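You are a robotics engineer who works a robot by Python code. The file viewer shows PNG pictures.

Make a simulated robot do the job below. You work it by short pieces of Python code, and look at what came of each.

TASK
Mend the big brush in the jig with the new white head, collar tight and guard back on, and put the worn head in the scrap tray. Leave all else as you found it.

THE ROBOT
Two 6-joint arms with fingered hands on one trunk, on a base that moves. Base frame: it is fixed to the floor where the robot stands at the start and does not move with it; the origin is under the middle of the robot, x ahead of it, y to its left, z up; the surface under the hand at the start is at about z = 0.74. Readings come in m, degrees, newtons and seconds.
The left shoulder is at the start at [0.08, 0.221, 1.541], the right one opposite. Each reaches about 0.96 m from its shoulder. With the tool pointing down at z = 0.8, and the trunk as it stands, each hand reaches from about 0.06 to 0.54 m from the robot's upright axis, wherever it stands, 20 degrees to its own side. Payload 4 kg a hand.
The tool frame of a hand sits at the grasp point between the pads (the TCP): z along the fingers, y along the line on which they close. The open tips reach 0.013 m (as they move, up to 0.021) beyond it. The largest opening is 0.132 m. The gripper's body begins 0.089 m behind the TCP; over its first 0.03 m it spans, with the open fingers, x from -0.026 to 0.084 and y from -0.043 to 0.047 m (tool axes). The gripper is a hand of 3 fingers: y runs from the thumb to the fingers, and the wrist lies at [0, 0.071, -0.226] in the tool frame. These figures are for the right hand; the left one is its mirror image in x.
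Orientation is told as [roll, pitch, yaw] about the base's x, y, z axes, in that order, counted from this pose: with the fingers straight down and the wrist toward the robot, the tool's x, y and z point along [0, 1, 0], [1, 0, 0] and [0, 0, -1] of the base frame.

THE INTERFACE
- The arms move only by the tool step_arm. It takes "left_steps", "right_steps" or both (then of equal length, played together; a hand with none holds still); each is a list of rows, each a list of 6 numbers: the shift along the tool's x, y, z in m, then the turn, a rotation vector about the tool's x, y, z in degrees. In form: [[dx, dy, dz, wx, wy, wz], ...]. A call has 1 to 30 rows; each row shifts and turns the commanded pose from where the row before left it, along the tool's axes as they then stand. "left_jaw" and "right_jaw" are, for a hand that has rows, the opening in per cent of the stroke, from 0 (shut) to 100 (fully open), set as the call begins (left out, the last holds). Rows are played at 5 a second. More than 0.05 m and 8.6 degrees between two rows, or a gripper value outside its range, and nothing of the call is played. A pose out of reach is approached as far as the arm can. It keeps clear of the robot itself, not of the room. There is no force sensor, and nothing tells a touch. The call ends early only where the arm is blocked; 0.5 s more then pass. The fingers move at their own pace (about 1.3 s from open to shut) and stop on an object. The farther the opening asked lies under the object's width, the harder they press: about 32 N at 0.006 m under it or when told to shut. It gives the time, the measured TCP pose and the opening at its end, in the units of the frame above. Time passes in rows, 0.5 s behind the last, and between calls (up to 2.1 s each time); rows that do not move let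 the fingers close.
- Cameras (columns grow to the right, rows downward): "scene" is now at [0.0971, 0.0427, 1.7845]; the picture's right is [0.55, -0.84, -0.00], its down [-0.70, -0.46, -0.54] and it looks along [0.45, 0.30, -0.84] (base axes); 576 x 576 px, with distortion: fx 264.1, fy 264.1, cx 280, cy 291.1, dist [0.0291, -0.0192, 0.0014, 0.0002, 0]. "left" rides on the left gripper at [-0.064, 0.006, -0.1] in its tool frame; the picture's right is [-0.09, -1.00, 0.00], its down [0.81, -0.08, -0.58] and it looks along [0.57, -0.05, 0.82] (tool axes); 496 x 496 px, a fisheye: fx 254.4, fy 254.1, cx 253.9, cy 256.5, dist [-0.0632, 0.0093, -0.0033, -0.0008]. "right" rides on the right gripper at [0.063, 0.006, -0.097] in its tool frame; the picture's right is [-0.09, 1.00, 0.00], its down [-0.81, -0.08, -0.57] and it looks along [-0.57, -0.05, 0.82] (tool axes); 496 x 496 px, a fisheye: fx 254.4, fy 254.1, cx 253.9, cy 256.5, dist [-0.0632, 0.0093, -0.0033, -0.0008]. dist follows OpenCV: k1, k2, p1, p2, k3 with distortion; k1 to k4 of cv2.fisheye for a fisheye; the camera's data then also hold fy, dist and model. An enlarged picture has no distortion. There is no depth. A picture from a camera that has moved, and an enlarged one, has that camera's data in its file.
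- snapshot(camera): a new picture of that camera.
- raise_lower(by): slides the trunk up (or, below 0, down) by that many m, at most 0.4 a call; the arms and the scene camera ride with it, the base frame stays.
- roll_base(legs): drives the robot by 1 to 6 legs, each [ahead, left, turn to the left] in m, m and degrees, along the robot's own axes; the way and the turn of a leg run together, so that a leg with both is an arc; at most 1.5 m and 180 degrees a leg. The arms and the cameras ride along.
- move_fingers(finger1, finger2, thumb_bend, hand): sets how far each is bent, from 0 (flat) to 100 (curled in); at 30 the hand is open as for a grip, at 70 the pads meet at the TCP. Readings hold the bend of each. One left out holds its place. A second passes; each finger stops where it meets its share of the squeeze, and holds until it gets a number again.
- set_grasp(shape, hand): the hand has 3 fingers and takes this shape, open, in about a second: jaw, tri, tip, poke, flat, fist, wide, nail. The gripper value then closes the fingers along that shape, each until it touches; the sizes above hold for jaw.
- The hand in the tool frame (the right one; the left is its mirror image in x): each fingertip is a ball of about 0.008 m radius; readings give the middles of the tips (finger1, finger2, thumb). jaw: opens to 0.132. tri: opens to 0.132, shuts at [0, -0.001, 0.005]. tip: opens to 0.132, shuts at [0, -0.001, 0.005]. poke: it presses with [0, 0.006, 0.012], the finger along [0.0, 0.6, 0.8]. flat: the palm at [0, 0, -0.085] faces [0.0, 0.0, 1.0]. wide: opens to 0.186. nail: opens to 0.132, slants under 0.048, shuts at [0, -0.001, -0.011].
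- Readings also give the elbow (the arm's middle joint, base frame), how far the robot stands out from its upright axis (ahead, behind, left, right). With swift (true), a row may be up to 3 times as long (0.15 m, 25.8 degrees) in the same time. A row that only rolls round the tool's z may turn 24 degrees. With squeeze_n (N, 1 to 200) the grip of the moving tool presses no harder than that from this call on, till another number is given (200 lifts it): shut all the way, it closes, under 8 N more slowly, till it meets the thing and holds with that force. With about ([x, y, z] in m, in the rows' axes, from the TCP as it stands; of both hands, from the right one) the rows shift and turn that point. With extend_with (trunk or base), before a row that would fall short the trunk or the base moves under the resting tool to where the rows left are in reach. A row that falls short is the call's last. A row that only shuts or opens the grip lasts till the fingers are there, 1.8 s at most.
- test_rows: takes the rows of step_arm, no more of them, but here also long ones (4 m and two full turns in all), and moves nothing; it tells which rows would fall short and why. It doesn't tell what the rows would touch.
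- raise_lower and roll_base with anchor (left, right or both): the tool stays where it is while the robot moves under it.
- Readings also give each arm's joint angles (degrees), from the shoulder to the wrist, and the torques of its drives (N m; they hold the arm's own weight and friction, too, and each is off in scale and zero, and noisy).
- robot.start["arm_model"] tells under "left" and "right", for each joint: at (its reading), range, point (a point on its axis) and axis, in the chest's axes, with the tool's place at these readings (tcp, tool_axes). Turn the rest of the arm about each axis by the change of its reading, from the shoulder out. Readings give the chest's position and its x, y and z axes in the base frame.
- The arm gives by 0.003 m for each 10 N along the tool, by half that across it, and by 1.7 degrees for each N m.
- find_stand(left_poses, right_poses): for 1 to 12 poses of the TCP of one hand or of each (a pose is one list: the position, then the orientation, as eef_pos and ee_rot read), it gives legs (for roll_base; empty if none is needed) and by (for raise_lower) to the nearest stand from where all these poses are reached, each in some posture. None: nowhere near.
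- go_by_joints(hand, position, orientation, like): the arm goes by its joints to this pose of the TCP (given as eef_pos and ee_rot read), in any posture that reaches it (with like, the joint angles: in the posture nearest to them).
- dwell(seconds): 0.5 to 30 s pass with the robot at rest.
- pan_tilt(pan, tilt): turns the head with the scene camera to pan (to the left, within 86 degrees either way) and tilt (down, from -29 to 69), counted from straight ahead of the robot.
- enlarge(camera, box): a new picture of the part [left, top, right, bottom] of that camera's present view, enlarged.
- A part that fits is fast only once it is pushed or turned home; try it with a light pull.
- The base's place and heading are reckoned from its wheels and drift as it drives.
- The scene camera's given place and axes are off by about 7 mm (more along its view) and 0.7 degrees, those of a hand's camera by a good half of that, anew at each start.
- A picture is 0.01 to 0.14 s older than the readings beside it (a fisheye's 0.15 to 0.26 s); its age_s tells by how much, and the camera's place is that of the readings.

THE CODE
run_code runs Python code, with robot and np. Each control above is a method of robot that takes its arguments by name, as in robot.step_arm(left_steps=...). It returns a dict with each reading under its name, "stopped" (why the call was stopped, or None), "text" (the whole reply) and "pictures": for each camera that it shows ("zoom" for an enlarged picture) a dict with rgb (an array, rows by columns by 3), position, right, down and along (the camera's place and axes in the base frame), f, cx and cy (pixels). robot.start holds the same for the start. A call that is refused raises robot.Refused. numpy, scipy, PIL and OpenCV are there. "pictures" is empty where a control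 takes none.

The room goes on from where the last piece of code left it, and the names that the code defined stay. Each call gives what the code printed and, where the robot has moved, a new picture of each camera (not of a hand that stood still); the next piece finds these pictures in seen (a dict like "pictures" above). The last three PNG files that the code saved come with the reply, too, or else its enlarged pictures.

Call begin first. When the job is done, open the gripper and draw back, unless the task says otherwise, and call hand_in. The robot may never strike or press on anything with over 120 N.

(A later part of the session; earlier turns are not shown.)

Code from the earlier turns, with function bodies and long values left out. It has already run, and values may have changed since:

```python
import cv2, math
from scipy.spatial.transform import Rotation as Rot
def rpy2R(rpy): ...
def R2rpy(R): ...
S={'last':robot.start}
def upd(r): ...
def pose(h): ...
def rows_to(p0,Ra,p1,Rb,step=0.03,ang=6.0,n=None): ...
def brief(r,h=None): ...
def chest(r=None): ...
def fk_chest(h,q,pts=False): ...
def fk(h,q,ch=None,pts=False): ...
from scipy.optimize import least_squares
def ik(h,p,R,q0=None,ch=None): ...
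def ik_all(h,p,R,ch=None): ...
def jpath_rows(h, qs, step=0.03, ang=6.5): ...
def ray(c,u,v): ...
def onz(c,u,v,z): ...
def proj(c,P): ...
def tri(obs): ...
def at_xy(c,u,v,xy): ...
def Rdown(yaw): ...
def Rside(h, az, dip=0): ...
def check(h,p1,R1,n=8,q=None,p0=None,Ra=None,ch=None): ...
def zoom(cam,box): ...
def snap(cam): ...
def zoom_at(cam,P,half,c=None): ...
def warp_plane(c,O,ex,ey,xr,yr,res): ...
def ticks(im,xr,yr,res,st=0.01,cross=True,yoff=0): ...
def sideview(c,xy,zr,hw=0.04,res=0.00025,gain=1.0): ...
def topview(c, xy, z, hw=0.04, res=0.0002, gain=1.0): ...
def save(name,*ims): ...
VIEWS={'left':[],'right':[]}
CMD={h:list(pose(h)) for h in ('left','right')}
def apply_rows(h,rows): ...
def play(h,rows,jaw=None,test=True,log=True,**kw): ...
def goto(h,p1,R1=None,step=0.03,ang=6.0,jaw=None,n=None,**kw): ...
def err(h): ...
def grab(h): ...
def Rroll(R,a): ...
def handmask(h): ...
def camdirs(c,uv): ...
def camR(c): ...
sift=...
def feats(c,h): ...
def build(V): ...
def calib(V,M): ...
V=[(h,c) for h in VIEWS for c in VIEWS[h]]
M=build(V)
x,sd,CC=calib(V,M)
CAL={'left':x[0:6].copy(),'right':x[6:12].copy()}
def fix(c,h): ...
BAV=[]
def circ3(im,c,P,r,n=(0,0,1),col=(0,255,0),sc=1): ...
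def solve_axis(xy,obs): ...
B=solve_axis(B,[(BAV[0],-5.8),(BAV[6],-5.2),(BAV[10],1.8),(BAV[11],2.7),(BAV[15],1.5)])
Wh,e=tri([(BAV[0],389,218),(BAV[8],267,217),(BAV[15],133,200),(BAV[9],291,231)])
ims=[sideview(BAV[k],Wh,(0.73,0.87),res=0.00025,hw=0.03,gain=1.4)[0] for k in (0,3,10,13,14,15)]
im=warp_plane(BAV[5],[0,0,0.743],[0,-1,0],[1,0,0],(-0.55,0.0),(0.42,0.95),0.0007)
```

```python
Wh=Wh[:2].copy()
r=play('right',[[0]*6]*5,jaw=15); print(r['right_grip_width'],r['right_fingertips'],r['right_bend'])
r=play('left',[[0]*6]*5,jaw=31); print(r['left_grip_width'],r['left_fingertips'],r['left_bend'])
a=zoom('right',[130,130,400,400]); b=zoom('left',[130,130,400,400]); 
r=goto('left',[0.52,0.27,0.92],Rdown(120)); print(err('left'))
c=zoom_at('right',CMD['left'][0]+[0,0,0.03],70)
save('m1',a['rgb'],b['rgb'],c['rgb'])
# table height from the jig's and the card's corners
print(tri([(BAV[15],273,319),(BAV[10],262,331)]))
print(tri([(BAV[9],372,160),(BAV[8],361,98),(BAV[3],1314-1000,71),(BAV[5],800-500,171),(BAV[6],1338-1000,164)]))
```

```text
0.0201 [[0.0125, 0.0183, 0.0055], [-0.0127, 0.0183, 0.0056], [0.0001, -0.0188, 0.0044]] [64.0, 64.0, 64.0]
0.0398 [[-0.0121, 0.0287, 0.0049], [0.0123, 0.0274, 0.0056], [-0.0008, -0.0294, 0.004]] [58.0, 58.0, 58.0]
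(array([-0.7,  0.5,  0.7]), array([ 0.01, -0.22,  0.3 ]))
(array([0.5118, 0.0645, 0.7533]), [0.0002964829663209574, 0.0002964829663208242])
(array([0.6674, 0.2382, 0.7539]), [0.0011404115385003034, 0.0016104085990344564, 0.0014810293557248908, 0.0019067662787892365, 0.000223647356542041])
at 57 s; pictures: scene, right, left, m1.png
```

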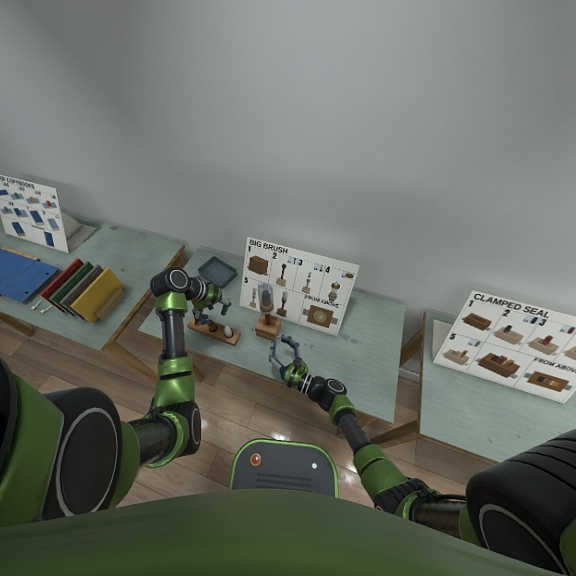

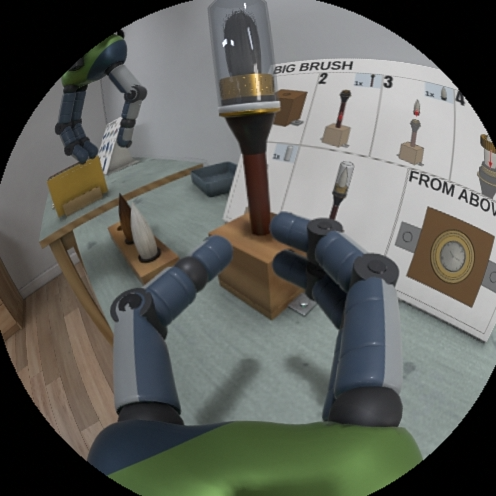

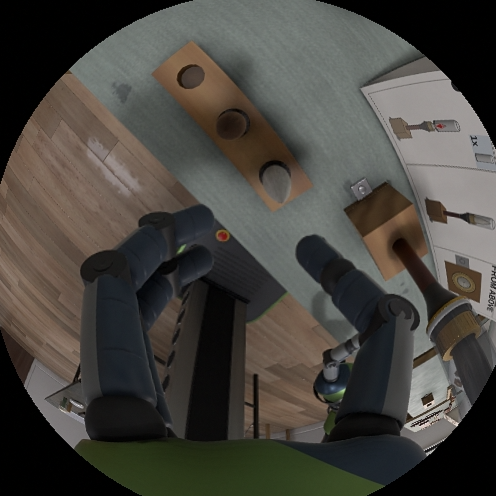

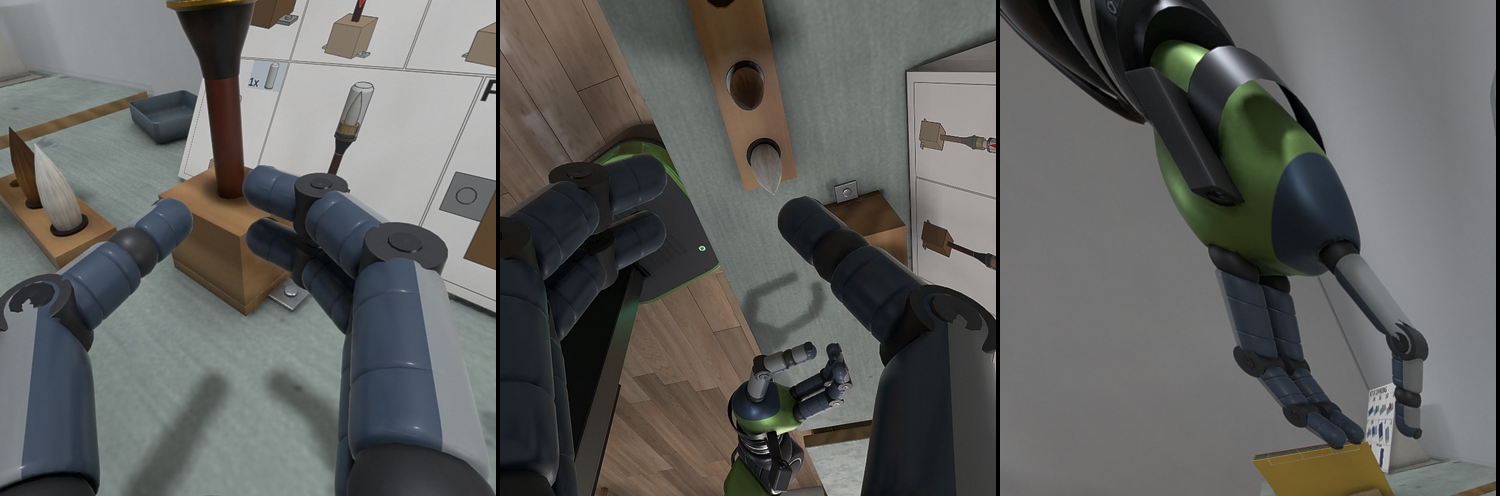

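```python
PT=[]
for i,j,ia,ib in M:
    a,b=BAV[i],BAV[j]
    da=a['dirs'][ia]@camR(a).T; db=b['dirs'][ib]@camR(b).T; t=b['position']-a['position']
    for u,v in zip(da,db):
        if np.dot(u,v)>0.97: continue
        s=np.linalg.lstsq(np.c_[u,-v],t,rcond=None)[0]; P=a['position']+u*s[0];Q=b['position']+v*s[1]
        if np.linalg.norm(P-Q)<0.001: PT.append((P+Q)/2)
PT=np.array(PT); m=(PT[:,2]>0.72)&(PT[:,2]<0.775)&(PT[:,0]<0.65)&(PT[:,0]>0.38)
print(np.round(PT[m][np.argsort(PT[m][:,2])],4)[::2])
Rh=Rside('right',30,0)
r=goto('left',[0.52,0.27,1.06],Rdown(135),jaw=60); print(err('left'))
r=goto('right',np.r_[B,0.849]-0.05*Rh[:,2],Rh,jaw=45); print(err('right'))
r=goto('right',np.r_[B,0.849]-0.003*Rh[:,2],Rh,step=0.012); print(err('right')); brief(r)
```

```text
[[ 0.5943  0.0425  0.7343]
 [ 0.5217  0.0808  0.7364]
 [ 0.5116  0.4709  0.737 ]
 [ 0.4584  0.0012  0.7373]
 [ 0.4603 -0.0035  0.7374]
 [ 0.4625  0.0058  0.7375]
 [ 0.4851  0.0209  0.7376]
 [ 0.4885  0.0647  0.7377]
 [ 0.485   0.0209  0.7377]
 [ 0.4483 -0.003   0.7378]
 [ 0.4887  0.0648  0.7378]
 [ 0.52   -0.0452  0.7378]
 [ 0.458   0.0012  0.7379]
 [ 0.4601 -0.0035  0.7379]
 [ 0.5301 -0.0446  0.7379]
 [ 0.4849  0.0211  0.7379]
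 [ 0.4598  0.0085  0.7379]
 [ 0.5106  0.0218  0.738 ]
 [ 0.4602 -0.0033  0.738 ]
 [ 0.4594 -0.0252  0.7381]
 [ 0.4886  0.0225  0.7381]
 [ 0.4614  0.0004  0.7381]
 [ 0.4554 -0.0043  0.7381]
 [ 0.4751  0.0745  0.7381]
 [ 0.4356  0.0758  0.7381]
 [ 0.5742 -0.1894  0.7382]
 [ 0.4355  0.0758  0.7382]
 [ 0.4886  0.0225  0.7382]
 [ 0.4918  0.0258  0.7382]
 [ 0.4847  0.0207  0.7382]
 [ 0.4998 -0.0032  0.7382]
 [ 0.5203  0.4689  0.7382]
 [ 0.4503 -0.0069  0.7382]
 [ 0.4927  0.0606  0.7382]
 [ 0.4633 -0.0258  0.7382]
 [ 0.4696 -0.0167  0.7382]
 [ 0.4333  0.0228  0.7383]
 [ 0.4354  0.0757  0.7383]
 [ 0.4601 -0.019   0.7383]
 [ 0.5246 -0.0086  0.7383]
 [ 0.4353  0.0757  0.7384]
 [ 0.4595  0.0087  0.7384]
 [ 0.4488  0.1643  0.7384]
 [ 0.462  -0.0126  0.7384]
 [ 0.4551 -0.0043  0.7384]
 [ 0.4355  0.0758  0.7384]
 [ 0.4501 -0.0068  0.7385]
 [ 0.4406  0.0522  0.7385]
 [ 0.5108  0.1489  0.7385]
 [ 0.4601 -0.0032  0.7385]
 [ 0.4885  0.0644  0.7385]
 [ 0.4515  0.0803  0.7385]
 [ 0.5116  0.4705  0.7385]
 [ 0.4662  0.003   0.7385]
 [ 0.4398  0.0787  0.7385]
 [ 0.4741  0.0863  0.7386]
 [ 0.4369  0.0804  0.7386]
 [ 0.4352  0.0756  0.7386]
 [ 0.4601 -0.0037  0.7386]
 [ 0.4478 -0.003   0.7386]
 [ 0.4549 -0.0244  0.7386]
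 [ 0.467  -0.0247  0.7386]
 [ 0.4881  0.0225  0.7386]
 [ 0.5228  0.0065  0.7386]
 [ 0.477   0.0826  0.7387]
 [ 0.466   0.0031  0.7387]
 [ 0.4601 -0.0036  0.7387]
 [ 0.4616  0.0058  0.7387]
 [ 0.461   0.0006  0.7387]
 [ 0.458  -0.0096  0.7388]
 [ 0.4367  0.0802  0.7388]
 [ 0.6081  0.0106  0.7388]
 [ 0.549  -0.0062  0.7388]
 [ 0.4845  0.0206  0.7388]
 [ 0.4881  0.0224  0.7388]
 [ 0.4668 -0.0247  0.7388]
 [ 0.4923  0.0263  0.7389]
 [ 0.4449  0.0542  0.7389]
 [ 0.4499  0.1046  0.7389]
 [ 0.4923  0.0265  0.7389]
 [ 0.5242 -0.0084  0.7389]
 [ 0.5105  0.1486  0.7389]
 [ 0.5412 -0.0186  0.7389]
 [ 0.4773  0.115   0.739 ]
 [ 0.5203  0.4687  0.739 ]
 [ 0.4737  0.086   0.739 ]
 [ 0.5667 -0.1866  0.7391]
 [ 0.4656  0.0031  0.7392]
 [ 0.4546 -0.0241  0.7393]
 [ 0.5724 -0.0127  0.7393]
 [ 0.4879  0.0222  0.7393]
 [ 0.4548 -0.0044  0.7393]
 [ 0.4445  0.0541  0.7393]
 [ 0.5204  0.4686  0.7394]
 [ 0.5484 -0.0063  0.7394]
 [ 0.5142  0.4435  0.7395]
 [ 0.5147  0.4433  0.7396]
 [ 0.5207  0.4682  0.7396]
 [ 0.6341  0.2765  0.7399]
 [ 0.5206  0.4681  0.7399]
 [ 0.5206  0.4681  0.74  ]
 [ 0.5224  0.479   0.74  ]
 [ 0.5206  0.468   0.7401]
 [ 0.533   0.5174  0.7402]
 [ 0.5207  0.4681  0.7402]
 [ 0.5356  0.4708  0.7403]
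 [ 0.6467  0.362   0.7403]
 [ 0.6455  0.2511  0.7404]
 [ 0.6467  0.362   0.7406]
 [ 0.6053  0.1292  0.7408]
 [ 0.5026  0.4542  0.7409]
 [ 0.6346  0.3887  0.7409]
 [ 0.4007  0.0543  0.7409]
 [ 0.518   0.4734  0.741 ]
 [ 0.5276  0.4508  0.7411]
 [ 0.5229  0.4782  0.7413]
 [ 0.5245  0.441   0.7414]
 [ 0.5295  0.2127  0.7416]
 [ 0.5943  0.0494  0.744 ]
 [ 0.6077 -0.0174  0.751 ]
 [ 0.6232  0.0464  0.7544]
 [ 0.6229  0.0463  0.755 ]
 [ 0.6255  0.0406  0.7576]
 [ 0.6246  0.0402  0.758 ]
 [ 0.6243  0.0398  0.7581]
 [ 0.624   0.0402  0.7583]
 [ 0.5168  0.2169  0.7596]
 [ 0.625   0.0356  0.7641]
 [ 0.5154  0.2529  0.7727]]
(array([ 1.2,  0.9, -0.6]), array([-0.21, -0.07, -0.  ]))
(array([-0.9,  1.3, -1. ]), array([0.21, 0.24, 0.3 ]))
(array([-1.6,  1.3, -1. ]), array([0.21, 0.24, 0.3 ]))
left pos [0.5215, 0.2714, 1.0595] rot [-0.2, 0.2, 135.1] w 0.0794 j [14.5, 12.8, 0.0, 119.3, 35.1, -105.4, 138.4] tq [-0.41, 10.44, 0.03, 7.71, 0.4, 0.31, 0.12]
right pos [0.5598, 0.1006, 0.848] rot [89.9, 0.3, -59.7] w 0.0588 j [-24.6, 8.2, 0.0, 47.0, 119.4, -55.1, -44.1] tq [-0.96, 13.09, 0.07, 6.47, 0.42, -0.71, 0.08]
t 61.0 stopped None
at 61 s; pictures: scene, right, left
```

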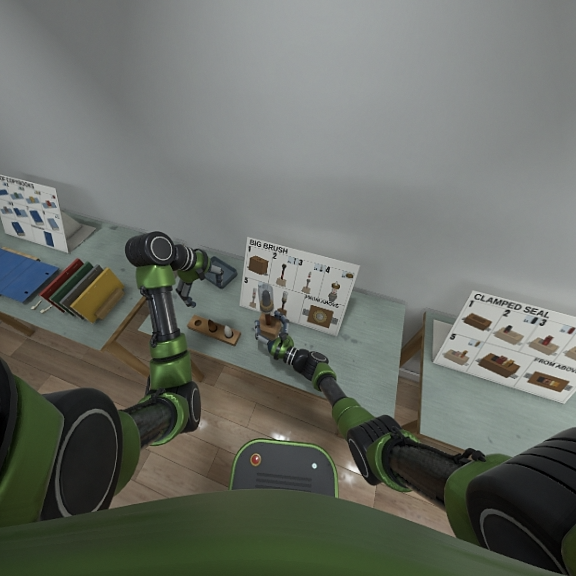

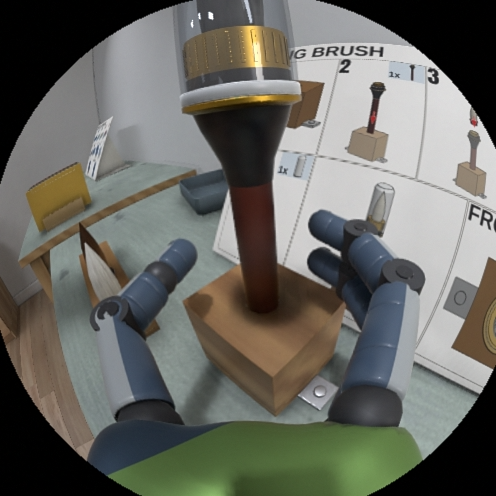

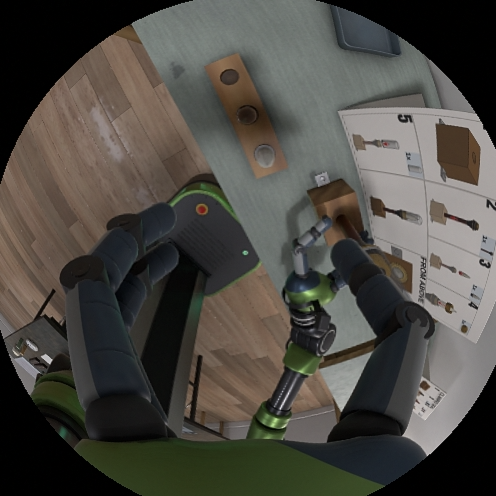

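```python
ZT=0.739
r=goto('left',[0.55,0.2,1.075],Rdown(135))
r=goto('left',np.r_[B,1.07],Rdown(135)); print(err('left')); brief(r,'left')
def cur(h,P=None,half=None):
    c=snap(h)
    if P is not None: c=zoom_at(h,P,half,fix(c,h))
    c=fix(c,h); c['tp'],c['tR']=pose(h); c['cp'],c['cR']=CMD[h][0].copy(),CMD[h][1].copy(); return c
cr=cur('right'); cl=cur('left',np.r_[B,0.99],90)
REF={'r0':cr,'l0':cl}
save('m1',sideview(cr,B,(0.80,0.97),res=0.00022,gain=1.3)[0],sideview(cl,B,(0.88,1.05),res=0.00022,gain=1.3)[0],topview(cl,B,1.033,res=0.00015,gain=1.3))
p,R=pose('right'); print('axis in right tool',R.T@(np.r_[B,p[2]]-p))
```

```text
(array([ 0.2, -0.7,  1.3]), array([ 0.07, -0.07,  0.3 ]))
left pos [0.5642, 0.1001, 1.0713] rot [-0.1, 0.0, 135.3] w 0.0794 j [-9.3, 18.7, 0.0, 113.0, 22.0, -96.6, 154.0] tq [-0.77, 12.51, 0.24, 7.3, 0.23, 0.53, 0.15]
t 63.4 stopped None
axis in right tool [0.     0.0018 0.0035]
at 63 s; pictures: scene, left, m1.png
```

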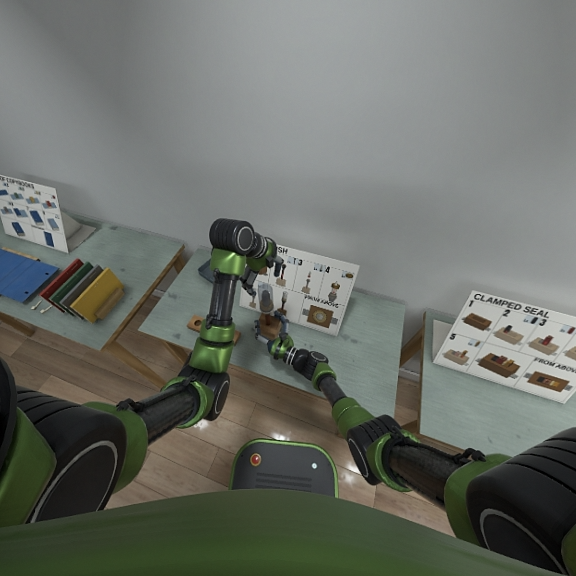

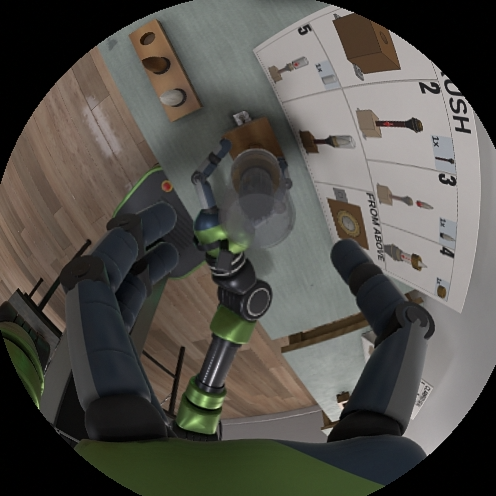

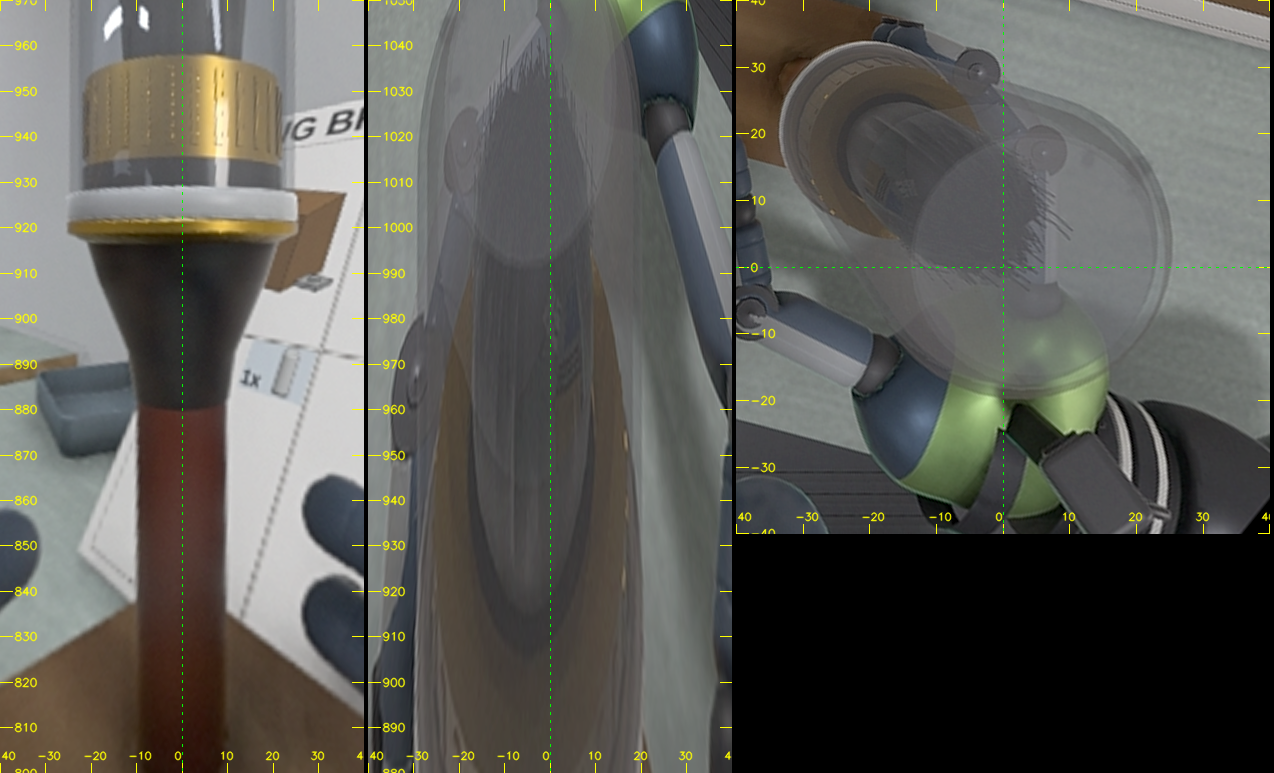

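```python
grab('left'); grab('right')
for p,yaw in [(np.r_[B,1.07],110),(np.r_[B,1.07],148),(np.r_[B+[0.02,-0.04],1.08],125),(np.r_[B,1.065],130)]:
    try:
        r=goto('left',p,Rdown(yaw)); grab('left'); print(err('left'),r['left_joint angles'])
    except RuntimeError: pass
V=[(h,c) for h in VIEWS for c in VIEWS[h]]
for h,c in V: feats(c,h)
M=build(V); print(len(M),sum(len(m[2]) for m in M))
x,sd,CC=calib(V,M)
for o,h in ((0,'left'),(6,'right')): print(h,x[o:o+3]*1000,sd[o:o+3]*1000,np.degrees(x[o+3:o+6]),np.degrees(sd[o+3:o+6]))
print(np.round(x[12:].reshape(-1,6)*[1000,1000,1000,57.3,57.3,57.3],2))
BAV=[]
for (h,c),(p,R) in zip(V,CC):
    d=dict(c); d['position']=p; d['right'],d['down'],d['along']=R.T; d['fixed']=True; BAV.append(d)
save('m1',*[topview(BAV[k],B,0.952,res=0.00022,gain=1.4) for k in range(10,len(VIEWS['left']))])
```

```text
(array([0.3, 1.6, 1.8]), array([-0.22,  0.03, -0.  ])) [-6.5, 21.7, 0.0, 108.4, 36.8, -105.5, 134.7]
(array([-0.8,  1.3,  0. ]), array([-0.5 , -0.04, -0.  ])) [-10.8, 17.7, 0.0, 114.6, 13.7, -93.9, 164.7]
(array([0.9, 2.1, 1.6]), array([ 0.06, -0.08,  0.3 ])) [-12.3, 24.0, 0.0, 106.6, 25.9, -97.8, 148.8]
(array([0.8, 0.2, 3.2]), array([-0.06,  0.08,  0.3 ])) [-8.5, 18.9, 0.0, 111.9, 25.4, -97.5, 149.8]
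208 9968
median px before/after 0.5138439794422859 0.1749667703064237
left [-0.1348 -3.5198  0.4609] [0.7443 1.0893 1.1982] [-0.0057  0.2838 -0.4307] [0.082  0.0982 0.0954]
right [  1.2949  -1.7044 -10.5079] [0.9266 1.2613 1.2253] [-0.154   0.0259 -0.0746] [0.0998 0.1037 0.11  ]
[[ 0.42 -0.21 -1.05 -0.02 -0.02 -0.01]
 [ 1.75 -0.41 -0.21  0.06  0.04 -0.04]
 [-0.19  0.16 -0.21  0.04 -0.01  0.03]
 [ 0.83  0.97 -0.31  0.01  0.09  0.2 ]
 [-1.05 -0.13  0.17 -0.03  0.05  0.11]
 [ 0.03 -0.93  0.    0.04  0.02  0.01]
 [ 0.49 -0.91  0.11 -0.   -0.05 -0.04]
 [-0.26  0.47 -0.17  0.04  0.02 -0.03]
 [-0.41 -0.35  0.07 -0.   -0.01  0.02]
 [ 0.   -0.23  0.08  0.03 -0.02 -0.26]
 [-0.55  0.39 -0.07 -0.   -0.08 -0.  ]
 [ 0.24  0.56  0.78 -0.05  0.17  0.05]
 [-0.57  0.64 -0.53  0.02 -0.02  0.  ]
 [ 0.92  0.31  1.    0.05 -0.03 -0.08]
 [-0.19  0.17 -0.11 -0.04 -0.08  0.12]
 [-0.01 -1.12  0.1  -0.01  0.06  0.08]
 [-0.41  0.04 -1.1  -0.02 -0.02 -0.02]
 [-0.66  0.86  0.69  0.01  0.01 -0.14]
 [ 0.1   0.6   0.08  0.   -0.   -0.03]
 [-1.11 -0.66 -0.19  0.02 -0.05 -0.02]
 [ 0.16 -0.33  0.54  0.03  0.02  0.09]
 [ 0.46  0.12  0.32 -0.03 -0.06  0.03]]
at 72 s; pictures: scene, left, m1.png
```

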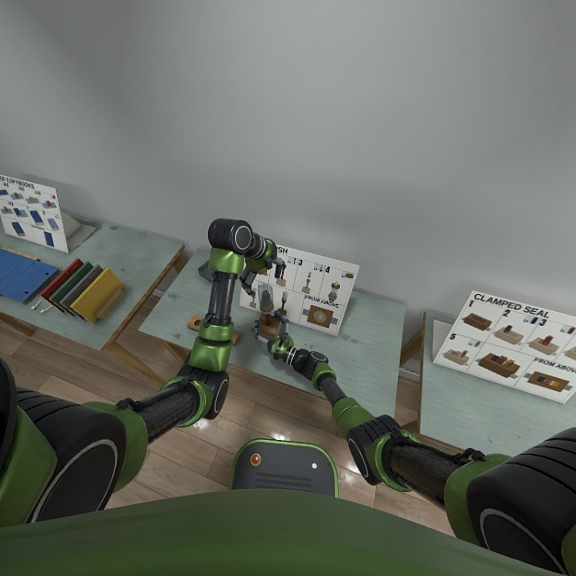

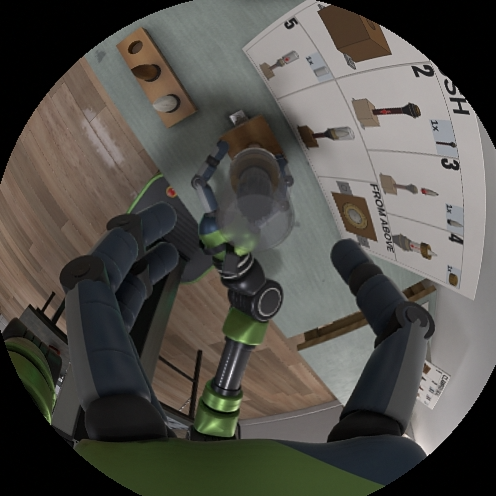

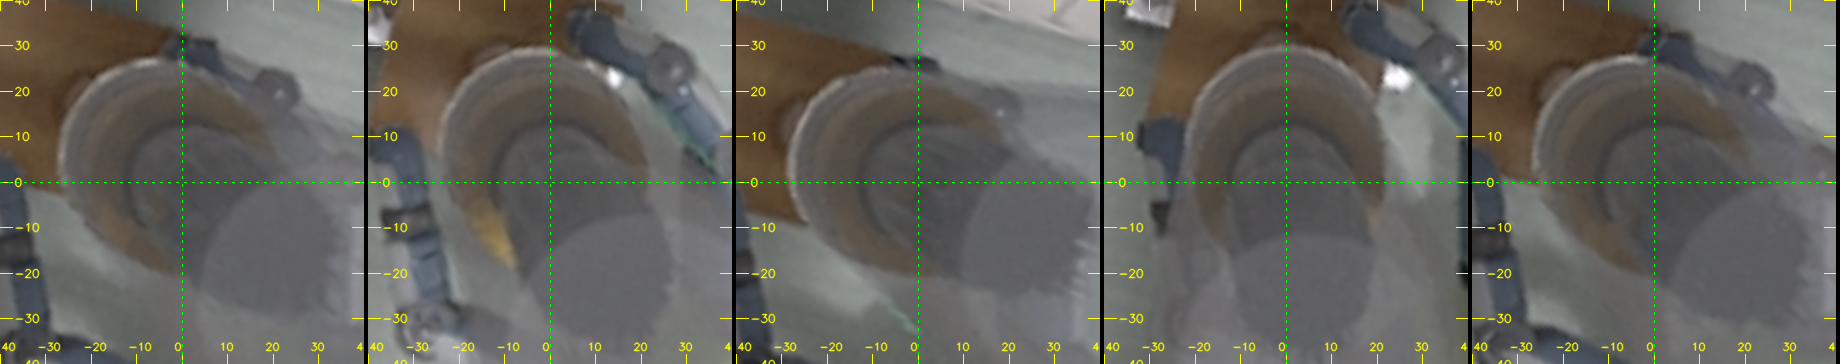

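```python
CAL={'left':x[0:6].copy(),'right':x[6:12].copy()}
def true_tool(k):
    h,c=V[k]; v=x[12+6*k:18+6*k]; return c['tp']+v[:3], Rot.from_rotvec(v[3:]).as_matrix()@c['tR']
for h in ('left','right'):
    dp=[];dr=[]
    for k,(hh,c) in enumerate(V):
        if hh==h and 'cp' in c:
            p,R=true_tool(k); dp.append(p-c['cp']); dr.append(Rot.from_matrix(R@c['cR'].T).as_rotvec())
    print(h,np.array(dp)*1000,np.degrees(dr),sep='\n')
nl=len(VIEWS['left'])
save('m1',*[sideview(BAV[k],B,(0.86,0.97),res=0.0002,hw=0.03,gain=1.4)[0] for k in (0,6,nl+0,nl+1,nl+5,nl+6)])
save('m2',*[sideview(BAV[k],B,(0.89,0.97),res=0.0002,hw=0.03,gain=1.4)[0] for k in range(10,nl)])
```

```text
left
[[-2.2972 -2.1332 -2.1245]
 [-0.3689 -0.2859  0.9278]
 [ 0.5235  2.1921  2.5835]
 [-1.3819  1.9717 -0.5311]
 [ 1.8025  2.4354  2.6039]
 [ 0.5889  0.3961  3.0853]]
[[-0.3899 -0.0601 -0.1647]
 [-0.0711 -0.292   0.199 ]
 [-0.2695  0.1913  0.0482]
 [-0.4735 -0.0589  0.0036]
 [ 0.1095 -0.1076  0.2211]
 [-0.1059 -0.0008  0.4233]]
right
[[ 0.2579 -0.695  -0.8956]
 [-1.6606  1.5513  1.3938]
 [ 0.0213  0.5985  0.1795]
 [-0.6598 -2.5186  0.2128]
 [-1.3391  0.3708  1.2402]
 [-0.8583  1.652  -0.378 ]]
[[-0.0912 -0.0872  0.0814]
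 [ 0.014   0.1401  0.219 ]
 [-0.0977  0.1714  0.3732]
 [ 0.0506 -0.1473  0.1825]
 [ 0.1904  0.3462  0.3952]
 [ 0.1774  0.1789  0.3273]]
at 72 s; pictures: m1.png, m2.png
```

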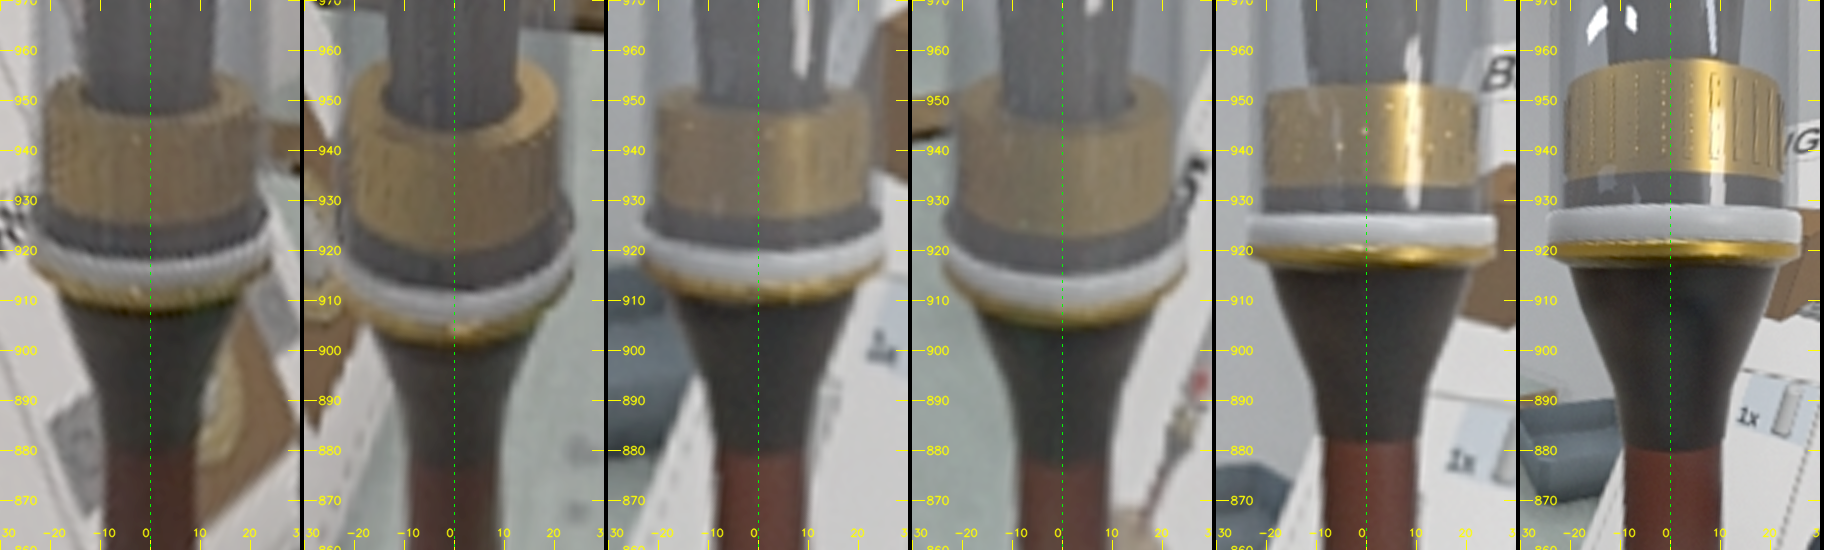

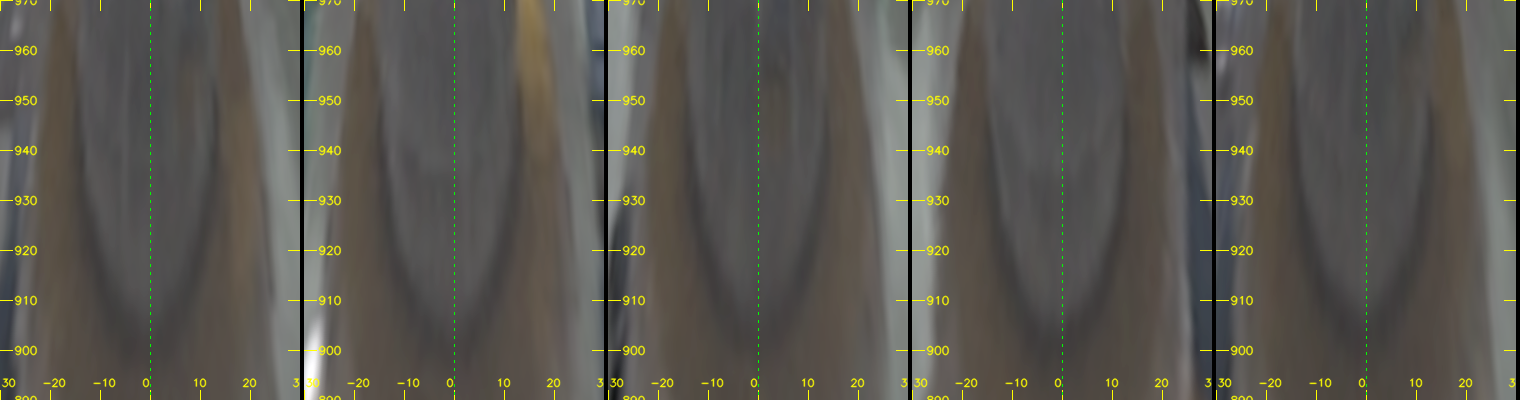

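```python
B=np.array([0.5642,0.1001])
def rest(s=0.6): return upd(robot.dwell(seconds=s))
def rebase(h):
    CMD[h]=list(pose(h))
def servo(h,p,R=None,tol=0.0008,it=3,**kw):
    # go to a pose as read, then correct what is left
    p=np.array(p,float); R=CMD[h][1] if R is None else R
    rebase(h); r=goto(h,p,R,**kw); rest()
    for _ in range(it):
        pm,Rm=pose(h)
        if np.linalg.norm(pm-p)<tol and np.degrees(Rot.from_matrix(Rm@R.T).magnitude())<0.35: break
        rebase(h); r=goto(h,p,R,n=1); rest()
    return S['last']
def cur(h,P=None,half=None):
    c=snap(h)
    if P is not None: c=zoom_at(h,P,half,fix(c,h))
    c=fix(c,h); c['tp'],c['tR']=pose(h); return c
def grip(h,jaw,n=4,**kw):
    r=play(h,[[0]*6]*n,jaw=jaw,log=False,**kw); return rest(0.5)
r=grip('right',20); r=grip('right',0,squeeze_n=200); print(r['right_grip_width'],r['right_fingertips']); brief(r,'right')
r=servo('left',np.r_[B,1.012],Rdown(130),step=0.015); print(err('left')); brief(r,'left')
cr=cur('right'); cl=cur('left'); REF['r1']=cr
save('m1',sideview(cr,B,(0.80,0.97),res=0.00025,gain=1.3)[0],topview(cl,B,1.033,res=0.00015,hw=0.05,gain=1.3))
```

```text
0.0171 [[0.0126, 0.0163, 0.0047], [-0.0116, 0.0172, 0.0054], [-0.0003, -0.0123, 0.0026]]
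right pos [0.5596, 0.101, 0.848] rot [89.8, 0.4, -59.8] w 0.0171 j [-24.8, 8.3, 0.0, 47.0, 119.6, -54.8, -44.2] tq [-1.6, 12.22, 0.68, 6.08, 0.27, -1.19, -0.06]
t 76.6 stopped None
(array([ 1.3,  0. , -1. ]), array([ 0.36,  0.04, -0.2 ]))
left pos [0.5655, 0.1001, 1.011] rot [-0.2, -0.3, 129.8] w 0.0794 j [-9.0, 14.8, 0.0, 107.4, 24.7, -90.0, 145.9] tq [-0.23, 11.83, -0.1, 7.96, 0.29, 0.34, 0.11]
t 82.5 stopped None
at 82 s; pictures: scene, right, left, m1.png
```

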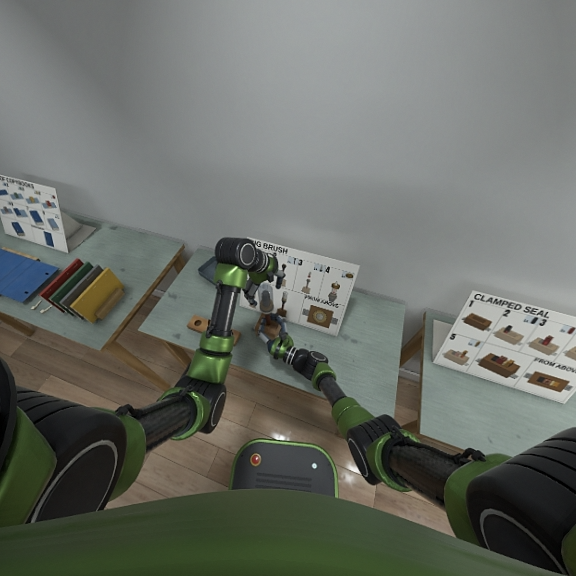

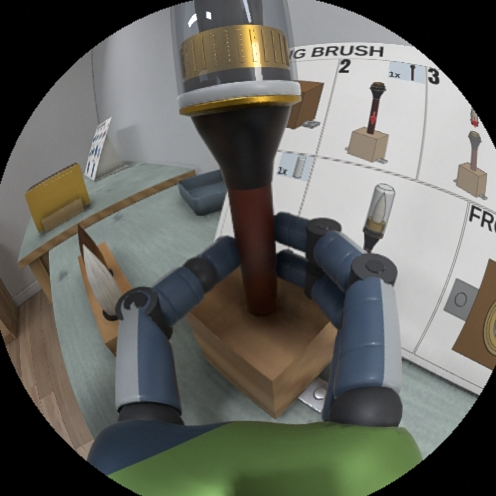

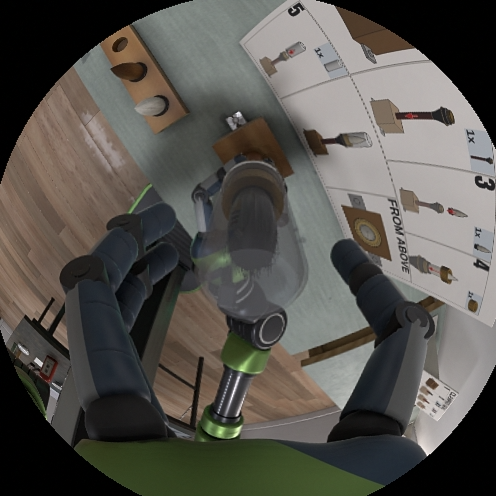

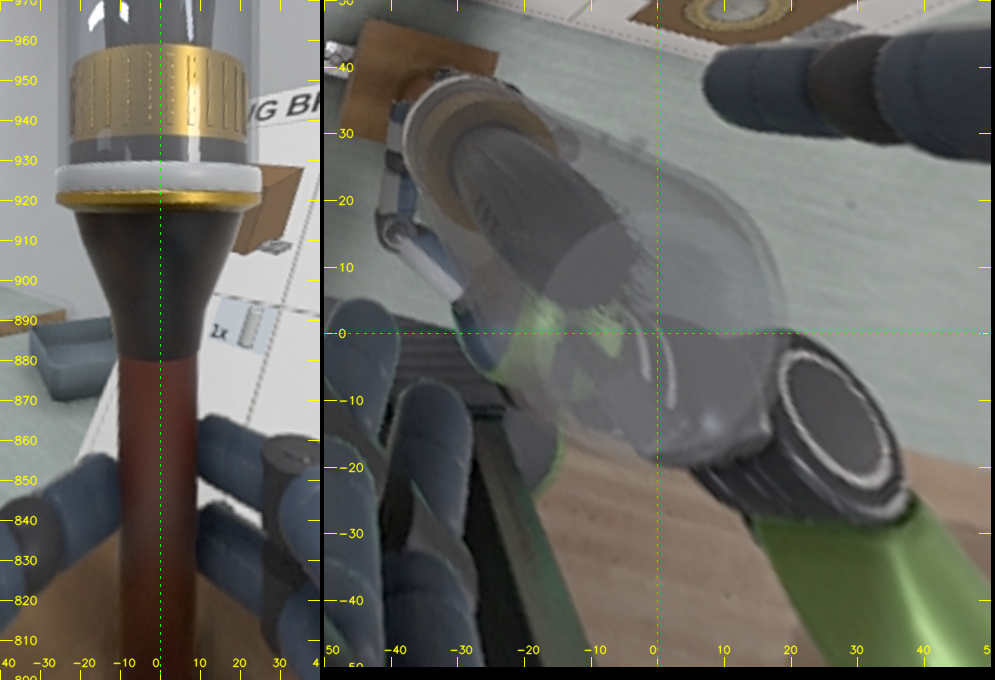

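```python
r=grip('left',42); r=grip('left',0,n=6,squeeze_n=22); print(r['left_grip_width'],r['left_fingertips']); brief(r,'left')
G0=pose('left'); rebase('left')
REF['guard_grasp']=(G0,r['left_fingertips'],cur('left'))
ims=[sideview(cur('right'),B,(0.86,0.97),res=0.00022,hw=0.035,gain=1.3)[0]]
for k in range(3):
    r=play('left',[[0,0,-0.001,0,0,0]]*3); rest(); print(pose('left')[0],pose('right')[0],r['left_fingertips'],r['left_joint torques'])
    ims.append(sideview(cur('right'),B,(0.86,0.97),res=0.00022,hw=0.035,gain=1.3)[0])
save('m1',*ims)
```

```text
0.0418 [[-0.0121, 0.0286, 0.0047], [0.0122, 0.029, 0.0049], [-0.0007, -0.0289, 0.0031]]
left pos [0.5654, 0.0984, 1.0103] rot [-0.2, -0.4, 129.7] w 0.0418 j [-9.0, 14.8, 0.0, 107.4, 24.7, -90.0, 145.8] tq [-0.33, 12.65, 0.07, 9.24, 0.45, 0.3, 0.27]
t 87.8 stopped None
[0.5642 0.0996 1.0158] [0.5597 0.1007 0.848 ] [[-0.0121, 0.0286, 0.0047], [0.0122, 0.029, 0.0049], [0.0002, -0.0278, 0.0025]] [-0.58, 12.5, 0.32, 8.39, 0.27, 0.34, 0.15]
[0.5651 0.1003 1.0195] [0.5597 0.1007 0.848 ] [[-0.0121, 0.0286, 0.0047], [0.0122, 0.029, 0.0049], [0.0002, -0.0278, 0.0025]] [-0.31, 12.55, 0.08, 8.28, 0.29, 0.35, 0.18]
[0.5654 0.1009 1.0226] [0.5597 0.1007 0.848 ] [[-0.0121, 0.0286, 0.0047], [0.0122, 0.029, 0.0049], [0.0002, -0.0278, 0.0025]] [-0.42, 12.54, 0.12, 7.71, 0.31, 0.39, 0.14]
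at 92 s; pictures: scene, left, m1.png
```

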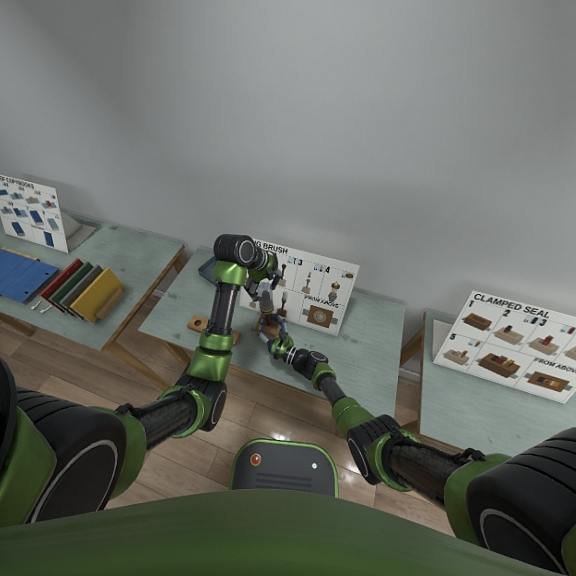

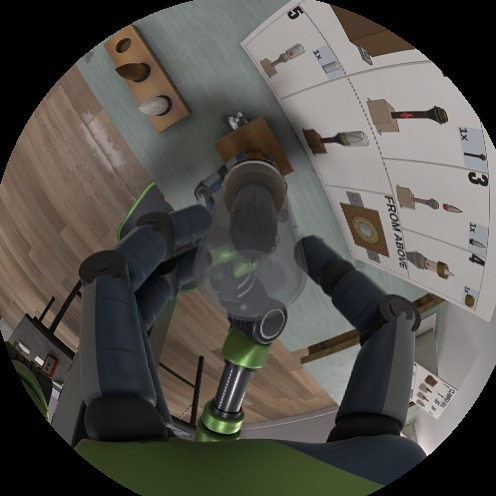

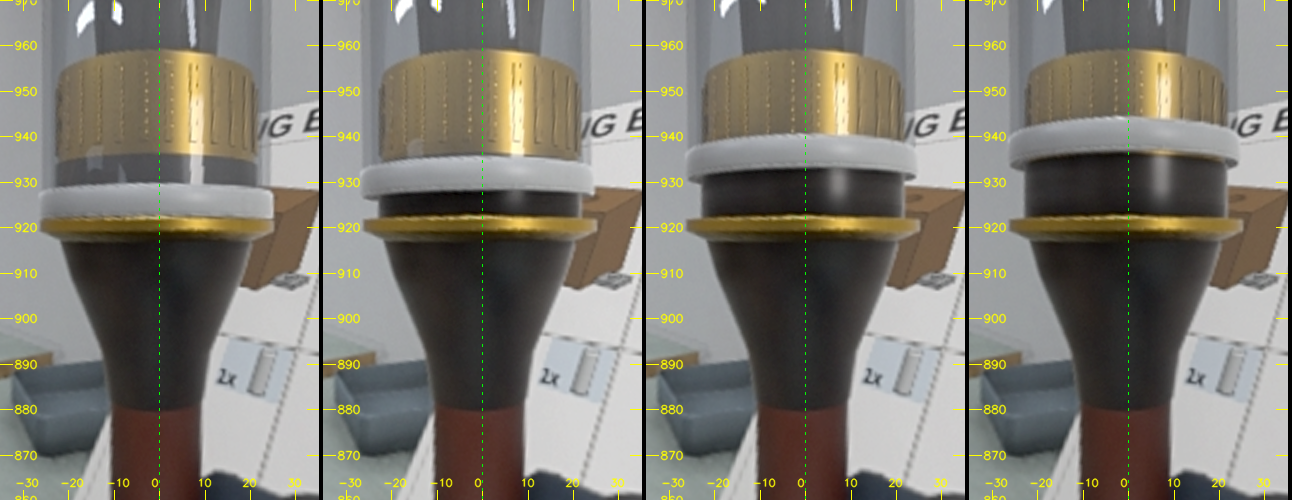

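```python
rebase('left')
r=goto('left',np.r_[B+[0.0005,0],1.05],Rdown(130),step=0.005)
r=goto('left',np.r_[B+[0.0005,0],1.135],Rdown(130),step=0.01); rest(); brief(S['last'],'left')
PG=np.array([0.60,0.49]); PC=np.array([0.635,0.385])
q=check('left',np.r_[0.59,0.35,1.10],Rdown(155),n=3)
q=check('left',np.r_[PG,0.95],Rdown(160),n=3,q=q,p0=np.r_[0.59,0.35,1.10],Ra=Rdown(155))
q=check('left',np.r_[PG,0.827],Rdown(160),n=2,q=q,p0=np.r_[PG,0.95],Ra=Rdown(160))
for yaw in (110,130,150,170): print(yaw,ik('left',np.r_[PC,0.755],Rdown(yaw),q))
```

```text
left pos [0.5623, 0.0995, 1.133] rot [0.0, 0.0, 130.4] w 0.0418 j [-8.8, 25.1, 0.0, 115.8, 26.1, -106.5, 154.5] tq [-0.32, 13.58, 0.09, 6.84, 0.24, 0.44, 0.13]
t 97.7 stopped None
   left [0.572 0.183 1.122] [   1.   24.    0.  115.   27. -106.  153.] 0.0
   left [0.581 0.266 1.111] [  11.   24.    0.  112.   28. -104.  150.] 0.0
   left [0.59 0.35 1.1 ] [  20.   26.    0.  107.   27. -101.  148.] 0.0
   left [0.593 0.397 1.05 ] [ 25.  24.   0. 100.  29. -94. 142.] 0.0
   left [0.597 0.443 1.   ] [ 29.  25.   0.  90.  30. -87. 135.] 0.0
   left [0.6  0.49 0.95] [ 33.  27.   0.  79.  31. -80. 129.] 0.0
   left [0.6   0.49  0.888] [ 33.  26.   0.  69.  33. -72. 123.] 0.0
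   left [0.6   0.49  0.827] [ 33.  27.   0.  57.  35. -62. 116.] 0.0
110 (array([ 23.087 ,  44.8621,   0.    ,  12.1213,  44.8641, -62.7999,  63.269 ]), np.float64(0.09515476721592542))
130 (array([ 23.2193,  44.4834,   0.    ,  12.1211,  48.9973, -54.5725,  77.8885]), np.float64(0.005618115996851817))
150 (array([ 22.0628,  32.0382,   0.    ,  35.968 ,  42.095 , -49.2302, 104.9897]), np.float64(6.228431763003642e-11))
170 (array([ 20.0442,  27.3503,   0.    ,  43.9947,  30.4984, -39.4607, 131.6832]), np.float64(6.890849078275184e-10))
at 98 s; pictures: scene, left
```

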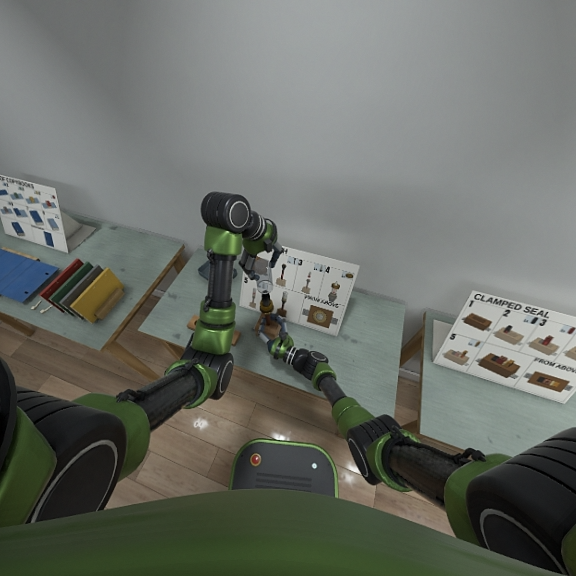

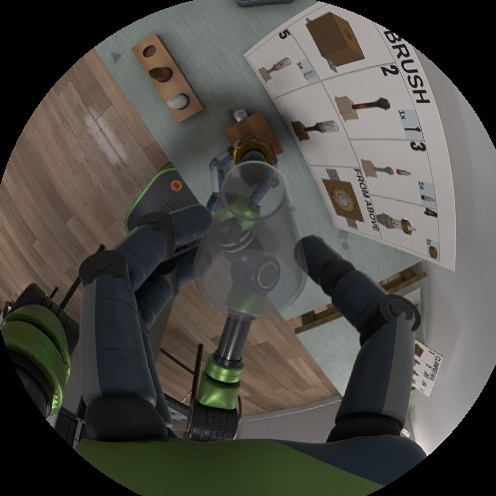

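```python
PG=np.array([0.61,0.505]); PC=np.array([0.655,0.335])
rebase('left')
r=goto('left',np.r_[0.58,0.28,1.125],Rdown(150),step=0.025)
r=goto('left',np.r_[PG,0.97],Rdown(160),step=0.025)
r=servo('left',np.r_[PG,0.838],Rdown(160),step=0.015,it=1); brief(r,'left')
cl=cur('left'); cs=zoom_at('scene',np.r_[PG,0.8],50)
save('m1',topview(cl,PG,ZT+0.0107,res=0.00015,hw=0.04,gain=1.3),cs['rgb'])
```

```text
left pos [0.6094, 0.5058, 0.8373] rot [-0.4, 0.0, 160.0] w 0.0415 j [33.7, 28.9, 0.0, 56.3, 35.3, -63.3, 116.1] tq [-0.18, 16.18, 0.08, 8.59, 0.44, 0.2, 0.1]
t 107.4 stopped None
at 107 s; pictures: scene, left, m1.png
```

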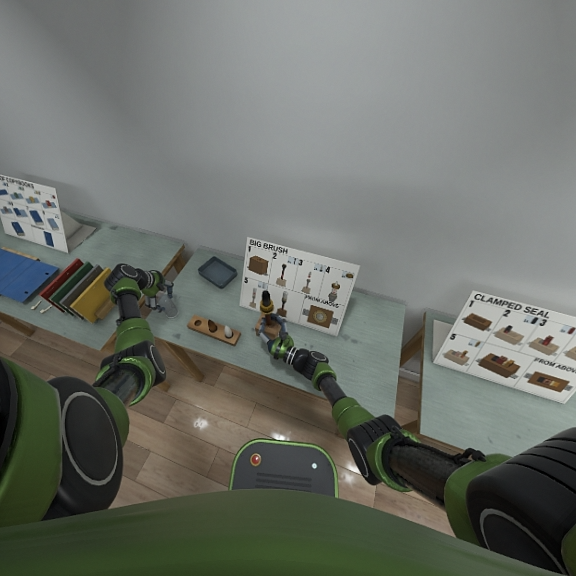

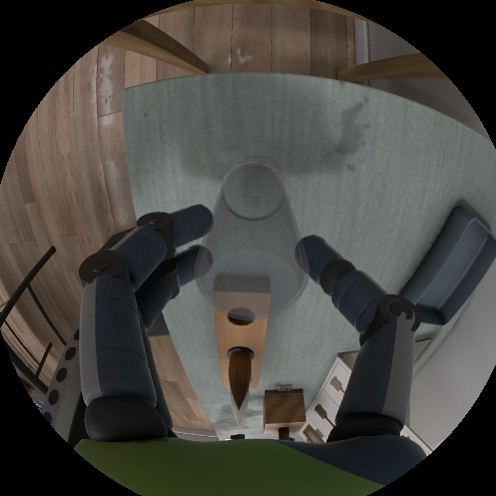

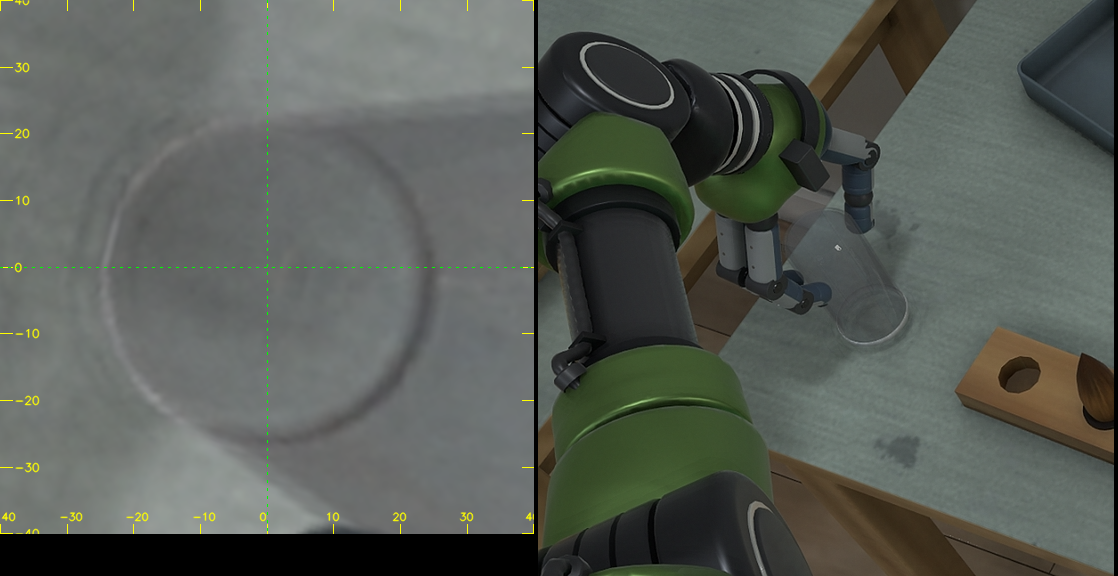

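```python
rebase('left')
r=play('left',[[0,0,0.002,0,0,0]]*4); rest(); print(pose('left')[0],r['left_joint torques'],r['left_fingertips'])
r=play('left',[[0,0,0.001,0,0,0]]*3); rest(); print(pose('left')[0],r['left_joint torques'],r['left_fingertips'])
a=zoom_at('scene',np.r_[PG,0.78],25)
GP=pose('left')
r=grip('left',40,n=4); r=grip('left',58,n=3); print(r['left_grip_width'])
cl=cur('left'); REF['guard_park']=(GP,cl)
r=play('left',[[0,0,-0.012,0,0,0]]*6); rest()
b=zoom_at('scene',np.r_[PG,0.78],25)
save('m1',topview(cl,PG,ZT,res=0.00015,hw=0.04,gain=1.3),a['rgb'],b['rgb'])
```

```text
[0.61   0.5045 0.829 ] [-0.13, 16.33, 0.24, 8.41, 0.52, 0.3, 0.03] [[-0.0114, 0.028, 0.0049], [0.0119, 0.0285, 0.0043], [0.0002, -0.0289, 0.0038]]
[0.6102 0.5056 0.8264] [-1.16, 16.09, 0.23, 7.94, 0.38, 0.38, 0.08] [[-0.0114, 0.028, 0.0049], [0.0119, 0.0285, 0.0043], [0.0002, -0.0289, 0.0038]]
0.0749
at 117 s; pictures: scene, left, m1.png
```

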